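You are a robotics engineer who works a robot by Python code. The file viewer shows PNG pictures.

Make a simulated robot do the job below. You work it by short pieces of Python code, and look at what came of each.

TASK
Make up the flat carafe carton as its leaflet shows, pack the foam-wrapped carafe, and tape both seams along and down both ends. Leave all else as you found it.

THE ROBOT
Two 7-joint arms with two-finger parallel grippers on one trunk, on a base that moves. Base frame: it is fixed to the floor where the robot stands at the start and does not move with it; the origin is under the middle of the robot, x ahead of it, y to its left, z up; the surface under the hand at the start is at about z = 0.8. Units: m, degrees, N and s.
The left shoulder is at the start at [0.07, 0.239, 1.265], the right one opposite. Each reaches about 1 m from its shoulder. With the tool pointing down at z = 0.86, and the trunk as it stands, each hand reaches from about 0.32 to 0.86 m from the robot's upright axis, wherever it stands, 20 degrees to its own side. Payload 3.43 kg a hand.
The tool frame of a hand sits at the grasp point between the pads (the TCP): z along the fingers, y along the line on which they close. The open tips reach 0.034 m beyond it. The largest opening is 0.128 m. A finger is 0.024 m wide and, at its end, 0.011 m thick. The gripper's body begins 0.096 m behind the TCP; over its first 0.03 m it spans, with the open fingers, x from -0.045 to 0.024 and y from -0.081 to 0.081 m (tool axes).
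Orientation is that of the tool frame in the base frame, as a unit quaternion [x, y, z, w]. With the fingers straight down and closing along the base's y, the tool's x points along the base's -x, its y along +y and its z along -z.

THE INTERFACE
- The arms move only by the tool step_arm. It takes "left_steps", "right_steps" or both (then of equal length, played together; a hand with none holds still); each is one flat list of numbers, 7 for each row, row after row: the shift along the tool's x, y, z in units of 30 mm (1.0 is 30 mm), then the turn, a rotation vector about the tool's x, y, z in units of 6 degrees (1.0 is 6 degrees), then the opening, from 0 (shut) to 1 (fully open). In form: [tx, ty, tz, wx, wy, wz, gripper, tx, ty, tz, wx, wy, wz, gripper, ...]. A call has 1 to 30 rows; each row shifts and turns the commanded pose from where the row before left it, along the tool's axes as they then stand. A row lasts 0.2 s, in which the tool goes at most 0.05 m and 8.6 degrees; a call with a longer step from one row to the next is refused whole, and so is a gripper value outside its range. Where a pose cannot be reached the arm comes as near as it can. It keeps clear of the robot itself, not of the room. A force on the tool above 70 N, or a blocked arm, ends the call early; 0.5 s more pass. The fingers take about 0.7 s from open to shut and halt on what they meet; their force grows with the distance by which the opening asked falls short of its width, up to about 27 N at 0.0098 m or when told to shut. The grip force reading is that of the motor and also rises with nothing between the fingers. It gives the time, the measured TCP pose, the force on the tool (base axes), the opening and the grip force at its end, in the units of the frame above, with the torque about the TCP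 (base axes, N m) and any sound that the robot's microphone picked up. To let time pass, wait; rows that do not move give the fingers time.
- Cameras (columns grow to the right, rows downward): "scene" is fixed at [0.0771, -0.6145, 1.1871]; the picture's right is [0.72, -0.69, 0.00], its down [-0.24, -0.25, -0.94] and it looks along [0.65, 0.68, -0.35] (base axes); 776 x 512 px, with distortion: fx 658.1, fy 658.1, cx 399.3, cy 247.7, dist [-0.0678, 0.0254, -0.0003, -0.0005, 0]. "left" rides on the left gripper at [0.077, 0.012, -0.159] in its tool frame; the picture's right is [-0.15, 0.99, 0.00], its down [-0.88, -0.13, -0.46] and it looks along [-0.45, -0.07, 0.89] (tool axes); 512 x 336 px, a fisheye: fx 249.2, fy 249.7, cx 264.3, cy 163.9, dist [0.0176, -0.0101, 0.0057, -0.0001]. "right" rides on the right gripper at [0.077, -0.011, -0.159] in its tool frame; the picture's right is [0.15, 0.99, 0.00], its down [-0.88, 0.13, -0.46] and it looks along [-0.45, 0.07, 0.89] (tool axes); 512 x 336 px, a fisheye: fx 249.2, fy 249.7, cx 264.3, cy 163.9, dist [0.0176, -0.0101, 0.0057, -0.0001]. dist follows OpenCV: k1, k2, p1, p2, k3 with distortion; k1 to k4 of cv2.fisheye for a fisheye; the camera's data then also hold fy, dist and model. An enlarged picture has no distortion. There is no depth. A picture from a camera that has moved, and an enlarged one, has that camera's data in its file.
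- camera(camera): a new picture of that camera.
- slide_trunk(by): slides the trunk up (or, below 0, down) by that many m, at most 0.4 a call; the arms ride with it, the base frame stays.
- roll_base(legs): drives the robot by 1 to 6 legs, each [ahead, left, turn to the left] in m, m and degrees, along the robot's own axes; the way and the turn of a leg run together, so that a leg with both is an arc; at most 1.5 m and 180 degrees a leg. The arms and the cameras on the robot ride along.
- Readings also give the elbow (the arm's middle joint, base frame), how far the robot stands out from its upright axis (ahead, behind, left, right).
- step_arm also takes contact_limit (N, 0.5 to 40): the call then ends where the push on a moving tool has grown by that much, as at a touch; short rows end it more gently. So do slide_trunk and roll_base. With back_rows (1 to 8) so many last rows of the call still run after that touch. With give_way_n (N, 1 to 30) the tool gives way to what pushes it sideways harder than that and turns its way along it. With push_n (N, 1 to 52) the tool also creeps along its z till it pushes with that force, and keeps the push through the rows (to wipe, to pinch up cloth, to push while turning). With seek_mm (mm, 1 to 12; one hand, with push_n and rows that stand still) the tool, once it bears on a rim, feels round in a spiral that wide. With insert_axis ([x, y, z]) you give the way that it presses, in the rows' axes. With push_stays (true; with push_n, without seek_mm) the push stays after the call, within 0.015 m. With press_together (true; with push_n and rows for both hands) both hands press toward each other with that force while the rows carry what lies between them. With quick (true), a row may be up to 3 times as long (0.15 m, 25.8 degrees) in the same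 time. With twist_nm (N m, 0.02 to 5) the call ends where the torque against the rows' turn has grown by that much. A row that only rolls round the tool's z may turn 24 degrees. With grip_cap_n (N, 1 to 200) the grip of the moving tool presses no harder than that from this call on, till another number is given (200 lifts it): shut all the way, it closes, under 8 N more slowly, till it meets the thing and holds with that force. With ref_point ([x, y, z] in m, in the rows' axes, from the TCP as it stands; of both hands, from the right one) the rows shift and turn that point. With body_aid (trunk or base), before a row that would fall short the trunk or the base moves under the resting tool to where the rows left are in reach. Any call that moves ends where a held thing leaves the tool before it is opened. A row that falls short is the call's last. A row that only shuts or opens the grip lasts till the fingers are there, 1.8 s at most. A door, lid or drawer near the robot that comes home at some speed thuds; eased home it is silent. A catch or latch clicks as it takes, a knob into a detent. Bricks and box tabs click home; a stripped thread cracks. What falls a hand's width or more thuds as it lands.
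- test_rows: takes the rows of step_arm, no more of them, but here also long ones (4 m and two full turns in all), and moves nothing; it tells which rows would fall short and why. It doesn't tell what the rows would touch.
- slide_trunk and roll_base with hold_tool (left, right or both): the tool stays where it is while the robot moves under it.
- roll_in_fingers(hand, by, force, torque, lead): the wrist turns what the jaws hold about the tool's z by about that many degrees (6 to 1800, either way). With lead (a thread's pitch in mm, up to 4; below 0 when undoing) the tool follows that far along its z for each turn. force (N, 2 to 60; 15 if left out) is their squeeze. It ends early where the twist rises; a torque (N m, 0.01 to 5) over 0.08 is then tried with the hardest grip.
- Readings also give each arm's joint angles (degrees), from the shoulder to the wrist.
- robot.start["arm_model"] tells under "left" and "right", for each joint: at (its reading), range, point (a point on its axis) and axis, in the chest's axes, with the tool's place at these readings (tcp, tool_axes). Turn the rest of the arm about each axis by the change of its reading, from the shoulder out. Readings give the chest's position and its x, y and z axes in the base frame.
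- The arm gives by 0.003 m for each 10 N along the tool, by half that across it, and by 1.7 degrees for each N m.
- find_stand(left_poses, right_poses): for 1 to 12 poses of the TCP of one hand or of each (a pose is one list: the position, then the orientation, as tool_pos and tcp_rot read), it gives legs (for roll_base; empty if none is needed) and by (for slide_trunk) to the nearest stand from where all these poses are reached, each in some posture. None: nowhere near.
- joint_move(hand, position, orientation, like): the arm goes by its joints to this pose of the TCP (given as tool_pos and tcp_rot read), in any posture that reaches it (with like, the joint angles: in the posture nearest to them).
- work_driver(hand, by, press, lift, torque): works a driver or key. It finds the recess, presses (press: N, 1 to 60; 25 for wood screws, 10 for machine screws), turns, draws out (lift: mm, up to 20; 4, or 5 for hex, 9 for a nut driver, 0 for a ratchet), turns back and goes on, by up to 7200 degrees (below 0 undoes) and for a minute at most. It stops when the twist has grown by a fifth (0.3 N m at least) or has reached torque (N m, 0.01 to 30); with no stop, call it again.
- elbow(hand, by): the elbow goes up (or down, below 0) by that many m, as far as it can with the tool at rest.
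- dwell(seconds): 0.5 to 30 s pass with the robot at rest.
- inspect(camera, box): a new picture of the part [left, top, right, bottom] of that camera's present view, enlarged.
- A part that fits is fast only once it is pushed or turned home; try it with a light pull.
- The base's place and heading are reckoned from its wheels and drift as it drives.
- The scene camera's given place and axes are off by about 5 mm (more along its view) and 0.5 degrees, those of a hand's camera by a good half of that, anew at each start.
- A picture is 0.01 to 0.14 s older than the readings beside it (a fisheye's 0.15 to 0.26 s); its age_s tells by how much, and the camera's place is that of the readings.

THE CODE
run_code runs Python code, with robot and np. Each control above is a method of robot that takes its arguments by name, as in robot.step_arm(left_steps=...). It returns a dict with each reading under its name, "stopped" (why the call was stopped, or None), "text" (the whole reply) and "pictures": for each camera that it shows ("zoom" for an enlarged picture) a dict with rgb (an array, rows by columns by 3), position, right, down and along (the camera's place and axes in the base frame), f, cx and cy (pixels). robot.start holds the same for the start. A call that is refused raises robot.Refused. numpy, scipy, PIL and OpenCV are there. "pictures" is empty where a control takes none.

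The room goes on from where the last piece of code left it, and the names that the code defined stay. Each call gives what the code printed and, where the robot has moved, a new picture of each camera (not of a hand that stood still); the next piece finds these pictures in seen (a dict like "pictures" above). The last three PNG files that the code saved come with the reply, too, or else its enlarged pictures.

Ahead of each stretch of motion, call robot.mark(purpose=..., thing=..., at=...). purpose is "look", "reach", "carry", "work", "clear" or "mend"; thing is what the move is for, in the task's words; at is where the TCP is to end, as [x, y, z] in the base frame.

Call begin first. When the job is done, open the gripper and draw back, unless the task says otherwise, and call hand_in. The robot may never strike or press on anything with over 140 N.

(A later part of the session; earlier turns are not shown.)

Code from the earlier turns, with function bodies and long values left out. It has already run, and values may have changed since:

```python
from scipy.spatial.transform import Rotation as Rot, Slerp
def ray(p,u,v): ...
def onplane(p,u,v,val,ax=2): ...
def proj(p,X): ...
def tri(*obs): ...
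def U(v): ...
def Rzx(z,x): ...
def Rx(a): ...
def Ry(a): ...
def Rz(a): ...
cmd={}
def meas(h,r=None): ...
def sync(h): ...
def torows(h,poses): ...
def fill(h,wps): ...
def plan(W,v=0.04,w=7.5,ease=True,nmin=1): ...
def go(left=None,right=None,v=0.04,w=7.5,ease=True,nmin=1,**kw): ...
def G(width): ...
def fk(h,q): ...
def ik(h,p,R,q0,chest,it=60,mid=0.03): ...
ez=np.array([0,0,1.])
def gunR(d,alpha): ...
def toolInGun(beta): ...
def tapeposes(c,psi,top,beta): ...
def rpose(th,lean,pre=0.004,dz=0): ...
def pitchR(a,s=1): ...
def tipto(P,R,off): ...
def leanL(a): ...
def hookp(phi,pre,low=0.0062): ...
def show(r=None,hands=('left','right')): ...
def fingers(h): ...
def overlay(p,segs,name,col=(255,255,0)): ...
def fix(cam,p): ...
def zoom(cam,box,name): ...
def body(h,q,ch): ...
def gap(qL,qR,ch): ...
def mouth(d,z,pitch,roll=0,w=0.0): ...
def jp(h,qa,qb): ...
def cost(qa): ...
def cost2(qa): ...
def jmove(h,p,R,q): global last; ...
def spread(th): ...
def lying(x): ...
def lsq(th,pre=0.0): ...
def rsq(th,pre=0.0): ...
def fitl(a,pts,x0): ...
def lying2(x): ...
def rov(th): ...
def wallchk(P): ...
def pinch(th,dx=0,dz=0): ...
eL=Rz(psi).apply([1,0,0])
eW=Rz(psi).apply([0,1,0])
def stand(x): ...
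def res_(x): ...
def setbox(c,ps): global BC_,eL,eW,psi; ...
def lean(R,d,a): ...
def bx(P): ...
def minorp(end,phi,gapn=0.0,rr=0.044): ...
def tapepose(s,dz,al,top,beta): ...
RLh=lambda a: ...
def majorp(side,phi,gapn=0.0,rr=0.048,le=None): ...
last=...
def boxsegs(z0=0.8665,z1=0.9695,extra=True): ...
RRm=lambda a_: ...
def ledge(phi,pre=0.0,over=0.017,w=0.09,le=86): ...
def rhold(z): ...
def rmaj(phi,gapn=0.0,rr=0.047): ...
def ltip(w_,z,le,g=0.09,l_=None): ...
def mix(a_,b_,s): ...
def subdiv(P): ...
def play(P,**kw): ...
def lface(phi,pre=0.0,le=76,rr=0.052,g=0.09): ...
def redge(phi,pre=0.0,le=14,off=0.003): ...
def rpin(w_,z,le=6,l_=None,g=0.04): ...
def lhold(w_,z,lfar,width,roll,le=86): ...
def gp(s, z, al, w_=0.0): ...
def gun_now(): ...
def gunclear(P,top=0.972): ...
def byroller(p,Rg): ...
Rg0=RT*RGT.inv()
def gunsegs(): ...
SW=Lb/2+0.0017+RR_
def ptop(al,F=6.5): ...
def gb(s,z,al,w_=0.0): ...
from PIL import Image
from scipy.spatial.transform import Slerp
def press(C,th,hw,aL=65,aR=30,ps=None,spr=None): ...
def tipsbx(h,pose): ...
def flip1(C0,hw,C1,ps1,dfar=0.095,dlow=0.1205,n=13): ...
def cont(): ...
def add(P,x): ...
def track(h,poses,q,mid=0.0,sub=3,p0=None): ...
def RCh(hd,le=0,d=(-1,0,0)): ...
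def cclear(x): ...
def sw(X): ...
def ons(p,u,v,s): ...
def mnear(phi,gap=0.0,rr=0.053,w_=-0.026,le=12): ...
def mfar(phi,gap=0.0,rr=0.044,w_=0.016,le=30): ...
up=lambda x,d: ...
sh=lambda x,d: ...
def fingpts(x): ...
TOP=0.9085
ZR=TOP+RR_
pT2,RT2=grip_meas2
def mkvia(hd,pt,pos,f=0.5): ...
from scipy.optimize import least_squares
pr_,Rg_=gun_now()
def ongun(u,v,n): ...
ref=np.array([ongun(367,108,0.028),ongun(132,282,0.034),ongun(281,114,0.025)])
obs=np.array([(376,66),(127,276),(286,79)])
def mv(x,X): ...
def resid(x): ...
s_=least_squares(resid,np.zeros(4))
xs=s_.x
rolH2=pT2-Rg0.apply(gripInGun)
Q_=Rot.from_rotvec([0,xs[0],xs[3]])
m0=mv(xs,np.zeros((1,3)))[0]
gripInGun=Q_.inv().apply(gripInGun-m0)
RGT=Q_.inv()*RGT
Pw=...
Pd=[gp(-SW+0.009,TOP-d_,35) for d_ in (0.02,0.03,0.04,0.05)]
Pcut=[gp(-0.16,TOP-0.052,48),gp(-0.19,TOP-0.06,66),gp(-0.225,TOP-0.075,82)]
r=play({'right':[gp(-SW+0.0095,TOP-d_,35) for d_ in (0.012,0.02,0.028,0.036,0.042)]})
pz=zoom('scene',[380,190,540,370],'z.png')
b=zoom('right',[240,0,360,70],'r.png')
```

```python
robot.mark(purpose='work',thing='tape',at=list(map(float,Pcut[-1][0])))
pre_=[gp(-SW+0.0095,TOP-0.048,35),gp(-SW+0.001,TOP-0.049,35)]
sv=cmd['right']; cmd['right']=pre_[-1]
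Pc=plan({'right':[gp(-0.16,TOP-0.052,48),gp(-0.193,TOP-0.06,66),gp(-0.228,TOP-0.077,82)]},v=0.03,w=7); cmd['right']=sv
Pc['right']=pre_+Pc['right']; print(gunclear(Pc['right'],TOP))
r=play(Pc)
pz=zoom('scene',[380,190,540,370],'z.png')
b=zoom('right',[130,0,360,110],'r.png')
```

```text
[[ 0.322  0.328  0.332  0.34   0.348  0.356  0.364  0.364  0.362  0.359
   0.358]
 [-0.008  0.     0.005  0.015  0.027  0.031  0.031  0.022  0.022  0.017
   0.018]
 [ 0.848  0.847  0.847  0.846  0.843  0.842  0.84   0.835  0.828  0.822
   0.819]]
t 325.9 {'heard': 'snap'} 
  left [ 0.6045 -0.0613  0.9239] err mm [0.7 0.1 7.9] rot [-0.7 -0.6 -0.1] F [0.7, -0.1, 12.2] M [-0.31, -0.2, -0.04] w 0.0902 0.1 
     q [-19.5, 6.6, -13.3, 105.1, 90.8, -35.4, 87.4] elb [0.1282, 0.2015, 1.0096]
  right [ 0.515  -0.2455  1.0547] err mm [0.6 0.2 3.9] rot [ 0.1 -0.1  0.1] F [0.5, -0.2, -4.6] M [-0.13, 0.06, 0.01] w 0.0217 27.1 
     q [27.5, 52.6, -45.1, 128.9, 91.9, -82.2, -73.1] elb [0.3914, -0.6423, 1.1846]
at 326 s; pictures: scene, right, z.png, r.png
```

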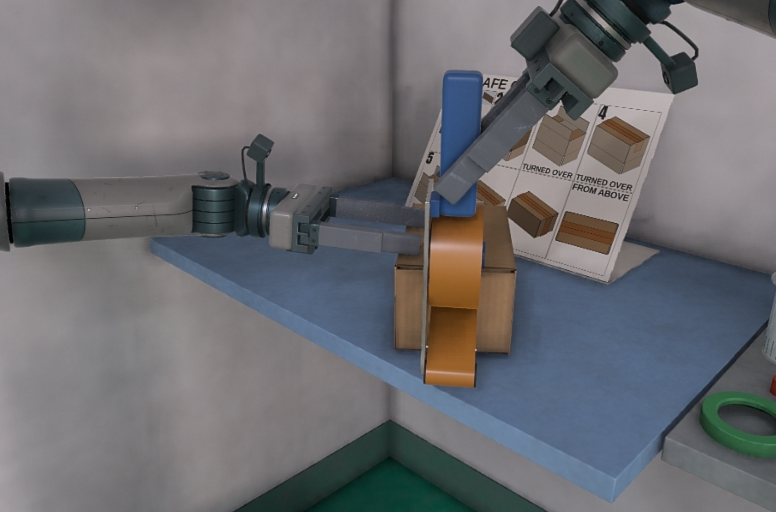

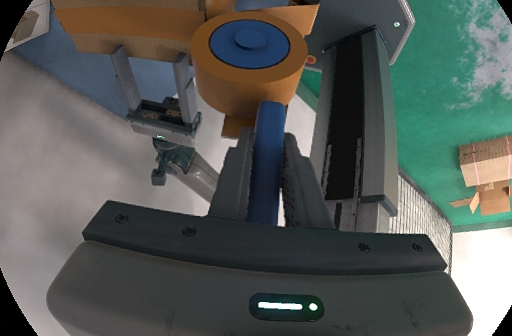

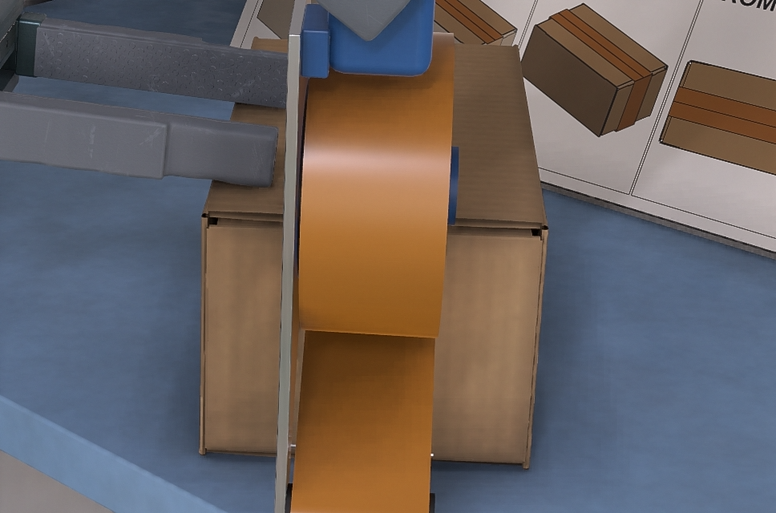

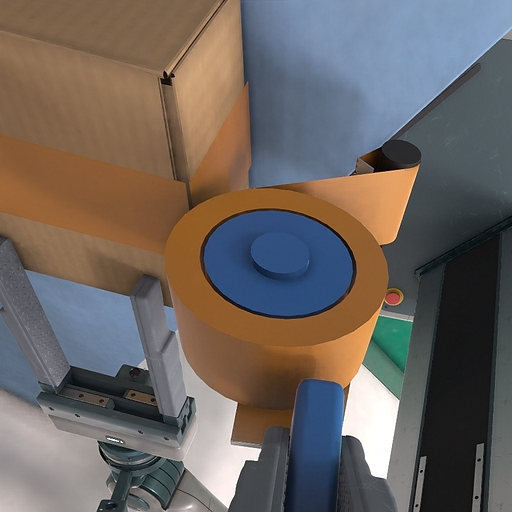

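```python
sl=Slerp([0,1],Rot.concatenate([gunR(-eL,82),Rg0]))
HOME=byroller(rolH2,Rg0); print(HOME[0],HOME[1].apply([0,0,1]),gun_now()[0])
WR=[byroller([0.57,-0.32,0.85],sl(0.06)),byroller([0.70,-0.335,0.865],sl(0.27)),byroller([0.88,-0.335,0.88],sl(0.68)),byroller(rolH2+[-0.012,0,0.028],Rg0),up(HOME,0.005)]
P=plan({'right':WR},v=0.04,w=7.5)
P['right']+=[up(HOME,0.001),up(HOME,-0.002)]
pl,Rl,gl=cmd['left']
PL=plan({'left':[(pl+ez*0.024,Rl,gl),(pl+ez*0.07+eW*0.10,Rl,gl)]},v=0.02)['left']
P['left']=PL+[PL[-1]]*(len(P['right'])-len(PL))
c=gunclear(P['right'],TOP); print(c)
r=play(P,test=True)
if 'every row is in reach' in r['text'] and c[1].min()>0.009:
    robot.mark(purpose='carry',thing='tape gun',at=list(map(float,HOME[0])))
    r=play(P)
```

```text
[ 0.8105 -0.346   0.8393] [ 0.7611  0.17   -0.6259] [ 0.5079 -0.2384  0.8354]
[[0.351 0.335 0.314 0.285 0.25  0.212 0.179 0.15  0.143 0.122 0.117 0.112
  0.088 0.061 0.049 0.042 0.039 0.039 0.039 0.039]
 [0.023 0.032 0.029 0.02  0.036 0.047 0.061 0.063 0.063 0.064 0.073 0.083
  0.099 0.121 0.144 0.164 0.175 0.179 0.179 0.179]
 [0.823 0.831 0.835 0.835 0.837 0.841 0.846 0.848 0.847 0.847 0.846 0.847
  0.847 0.844 0.838 0.831 0.817 0.803 0.799 0.796]]
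every row is in reach
t 331.4 {} 
  left [0.5396 0.0166 0.987 ] err mm [-0.3  1.1  1. ] rot [ 0.2  0.1 -0. ] F [0.8, 1.1, 0.8] M [-0.02, 0.0, 0.05] w 0.0902 0.1 
     q [-30.5, 16.4, -7.5, 122.1, 90.6, -35.7, 97.1] elb [0.0613, 0.2821, 1.0522]
  right [ 0.8097 -0.3458  0.8386] err mm [-0.8  0.2  1.3] rot [-0.1  0.5  0.3] F [0.4, 0.4, -3.9] M [-0.18, 0.39, 0.02] w 0.0217 27.3 
     q [22.9, 42.2, -59.2, 91.5, -1.9, -33.8, -119.6] elb [0.3875, -0.5811, 1.1194]
at 331 s; pictures: scene, right, left
```

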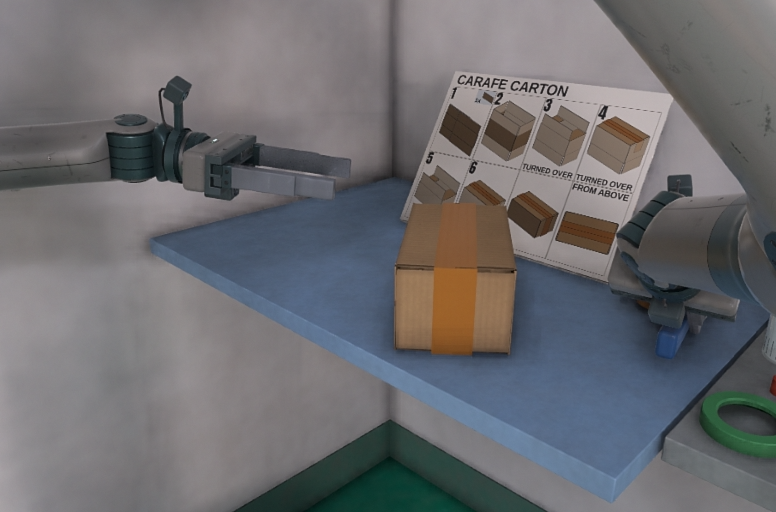

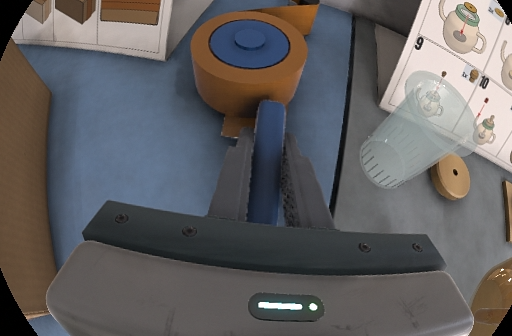

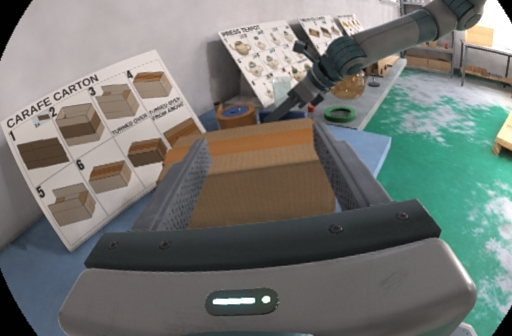

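```python
r=play({'right':[up(cmd['right'],-d_) for d_ in (0.001,0.002,0.003,0.004,0.005)]},contact_limit=3)
if r['stopped'] or last['right_force'][2]>-2:
    p_,R_,g_=cmd['right']; z_=R_.apply([0,0,1])
    end=p_-z_*0.08+ez*0.10
    robot.mark(purpose='clear',thing='tape gun',at=list(map(float,end)))
    r=play({'right':[(p_,R_,G(0.06))]},quiet=True)
    r=go(right=[(p_-z_*0.012+ez*0.025,R_,G(0.06)),(end,R_,G(0.08))],v=0.03)
pz=zoom('scene',[360,170,560,370],'z.png')
g=zoom('scene',[600,220,776,440],'g.png')
```

```text
t 332.8 {'stopped in row 4 (right hand)': "the force on the tool changed by as much as was asked; the commanded pose now lies on the row's line, as far along as the tool got"} stopped in row 4 (right hand): the force on the tool changed by as much as was asked; the 
  left [0.5396 0.0165 0.9869] err mm [-0.3  1.   0.9] rot [ 0.3  0.1 -0. ] F [0.3, -0.4, -0.4] M [0.0, -0.05, -0.02] w 0.0902 0.1 
     q [-30.5, 16.4, -7.5, 122.1, 90.6, -35.7, 97.1] elb [0.0613, 0.2821, 1.0522]
  right [ 0.811  -0.3485  0.838 ] err mm [ 0.5 -2.5  5.7] rot [0.  0.1 0. ] F [-1.2, -0.6, -1.7] M [-0.05, 0.1, -0.04] w 0.0217 27.2 
     q [22.6, 41.9, -58.8, 91.0, -2.6, -33.2, -119.2] elb [0.3847, -0.5828, 1.1151]
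t 335.5 {} 
  left [0.5394 0.0165 0.9871] err mm [-0.2  0.   0.2] rot [0. 0. 0.] F [-0.4, 0.7, 0.0] M [-0.01, 0.03, 0.01] w 0.0902 0.0 
     q [-30.4, 16.4, -7.5, 122.1, 90.6, -35.7, 97.2] elb [0.0613, 0.2821, 1.0522]
  right [ 0.7501 -0.3575  0.988 ] err mm [-0.1  4.7 -0.2] rot [-0.2  0.1 -0.2] F [-0.3, -0.3, 0.3] M [-0.02, 0.02, -0.01] w 0.0808 0.0 
     q [25.0, 56.8, -58.3, 121.1, 5.9, -51.7, -118.0] elb [0.3652, -0.6594, 1.1946]
at 336 s; pictures: scene, right, z.png, g.png
```

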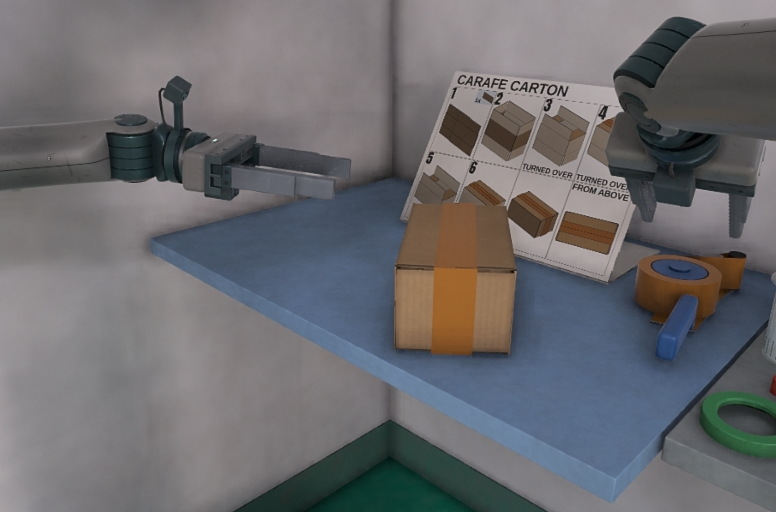

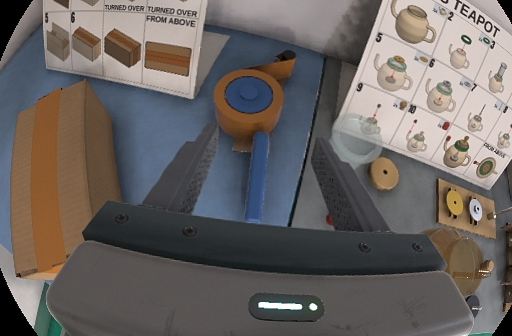

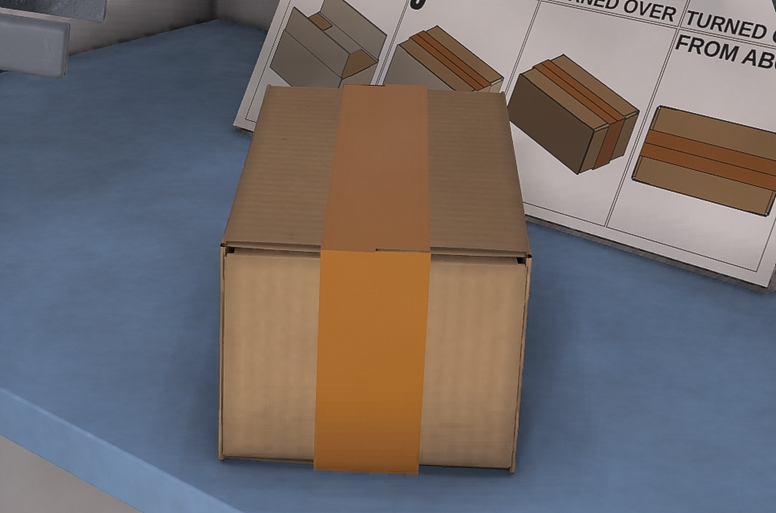

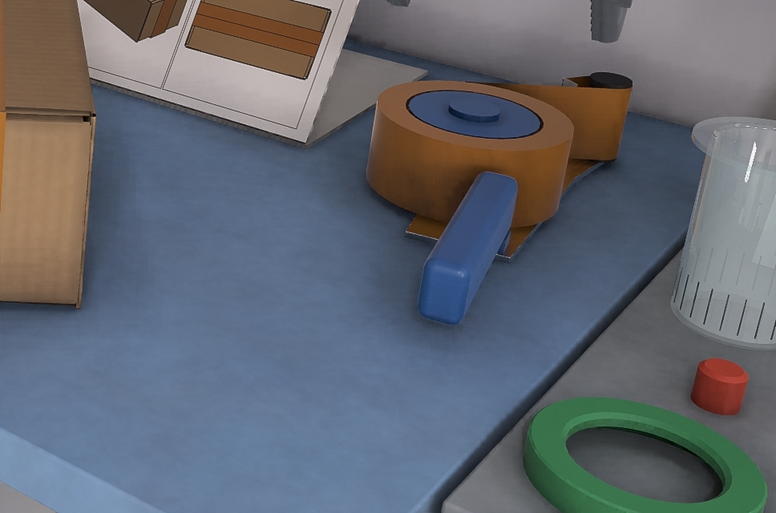

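```python
r=robot.dwell(seconds=5); print(r.get('heard'))
now=robot.camera(camera='scene')['pictures']['scene']['rgb']
Image.fromarray(np.vstack([robot.start['pictures']['scene']['rgb'],now])).save('cmp.png')
a=zoom('right',[0,60,150,290],'r.png')
l=zoom('left',[0,40,215,260],'l.png')
```

```text
None
at 341 s; pictures: scene, cmp.png, r.png, l.png
```

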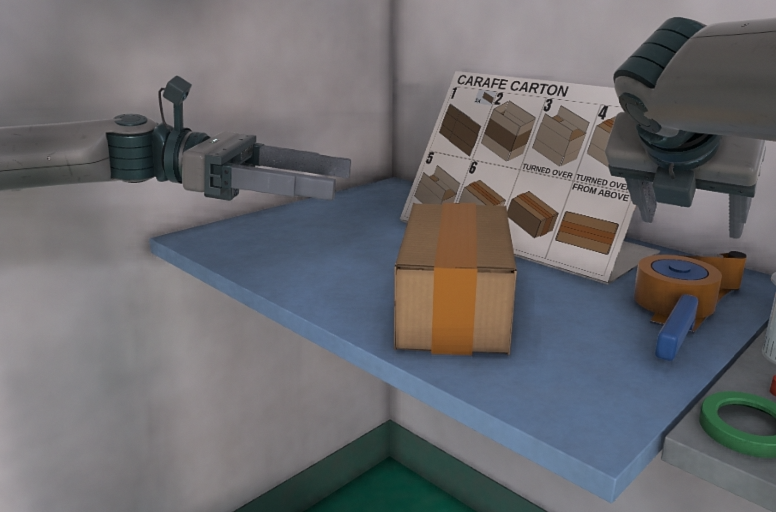

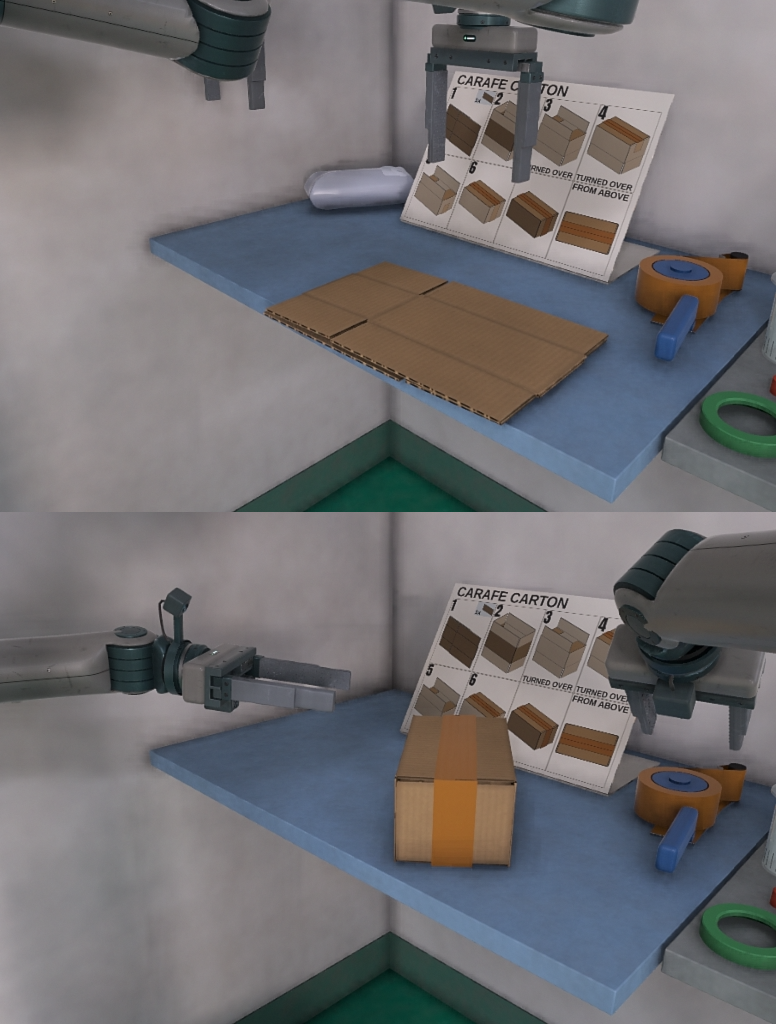

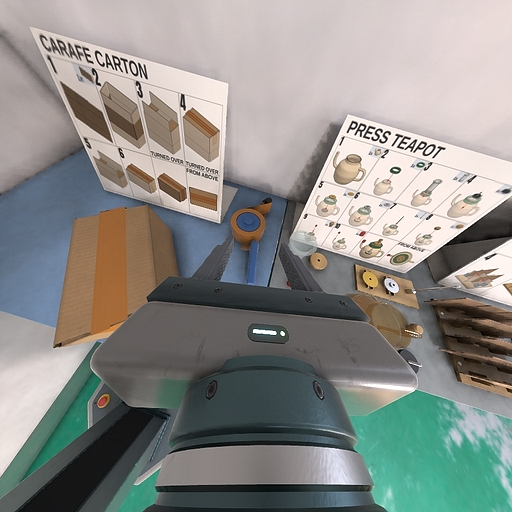

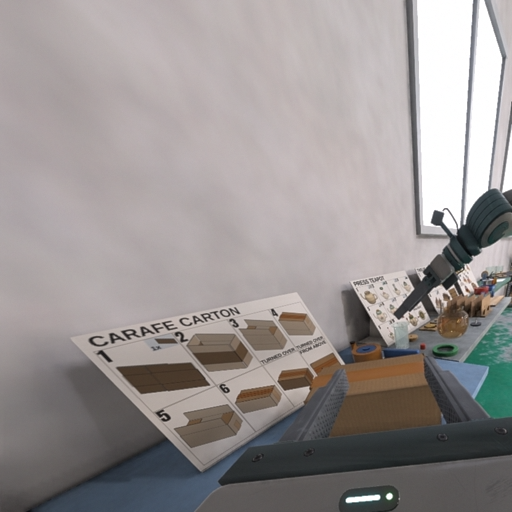

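Request:
hand_in()

```text
Handed in.
```

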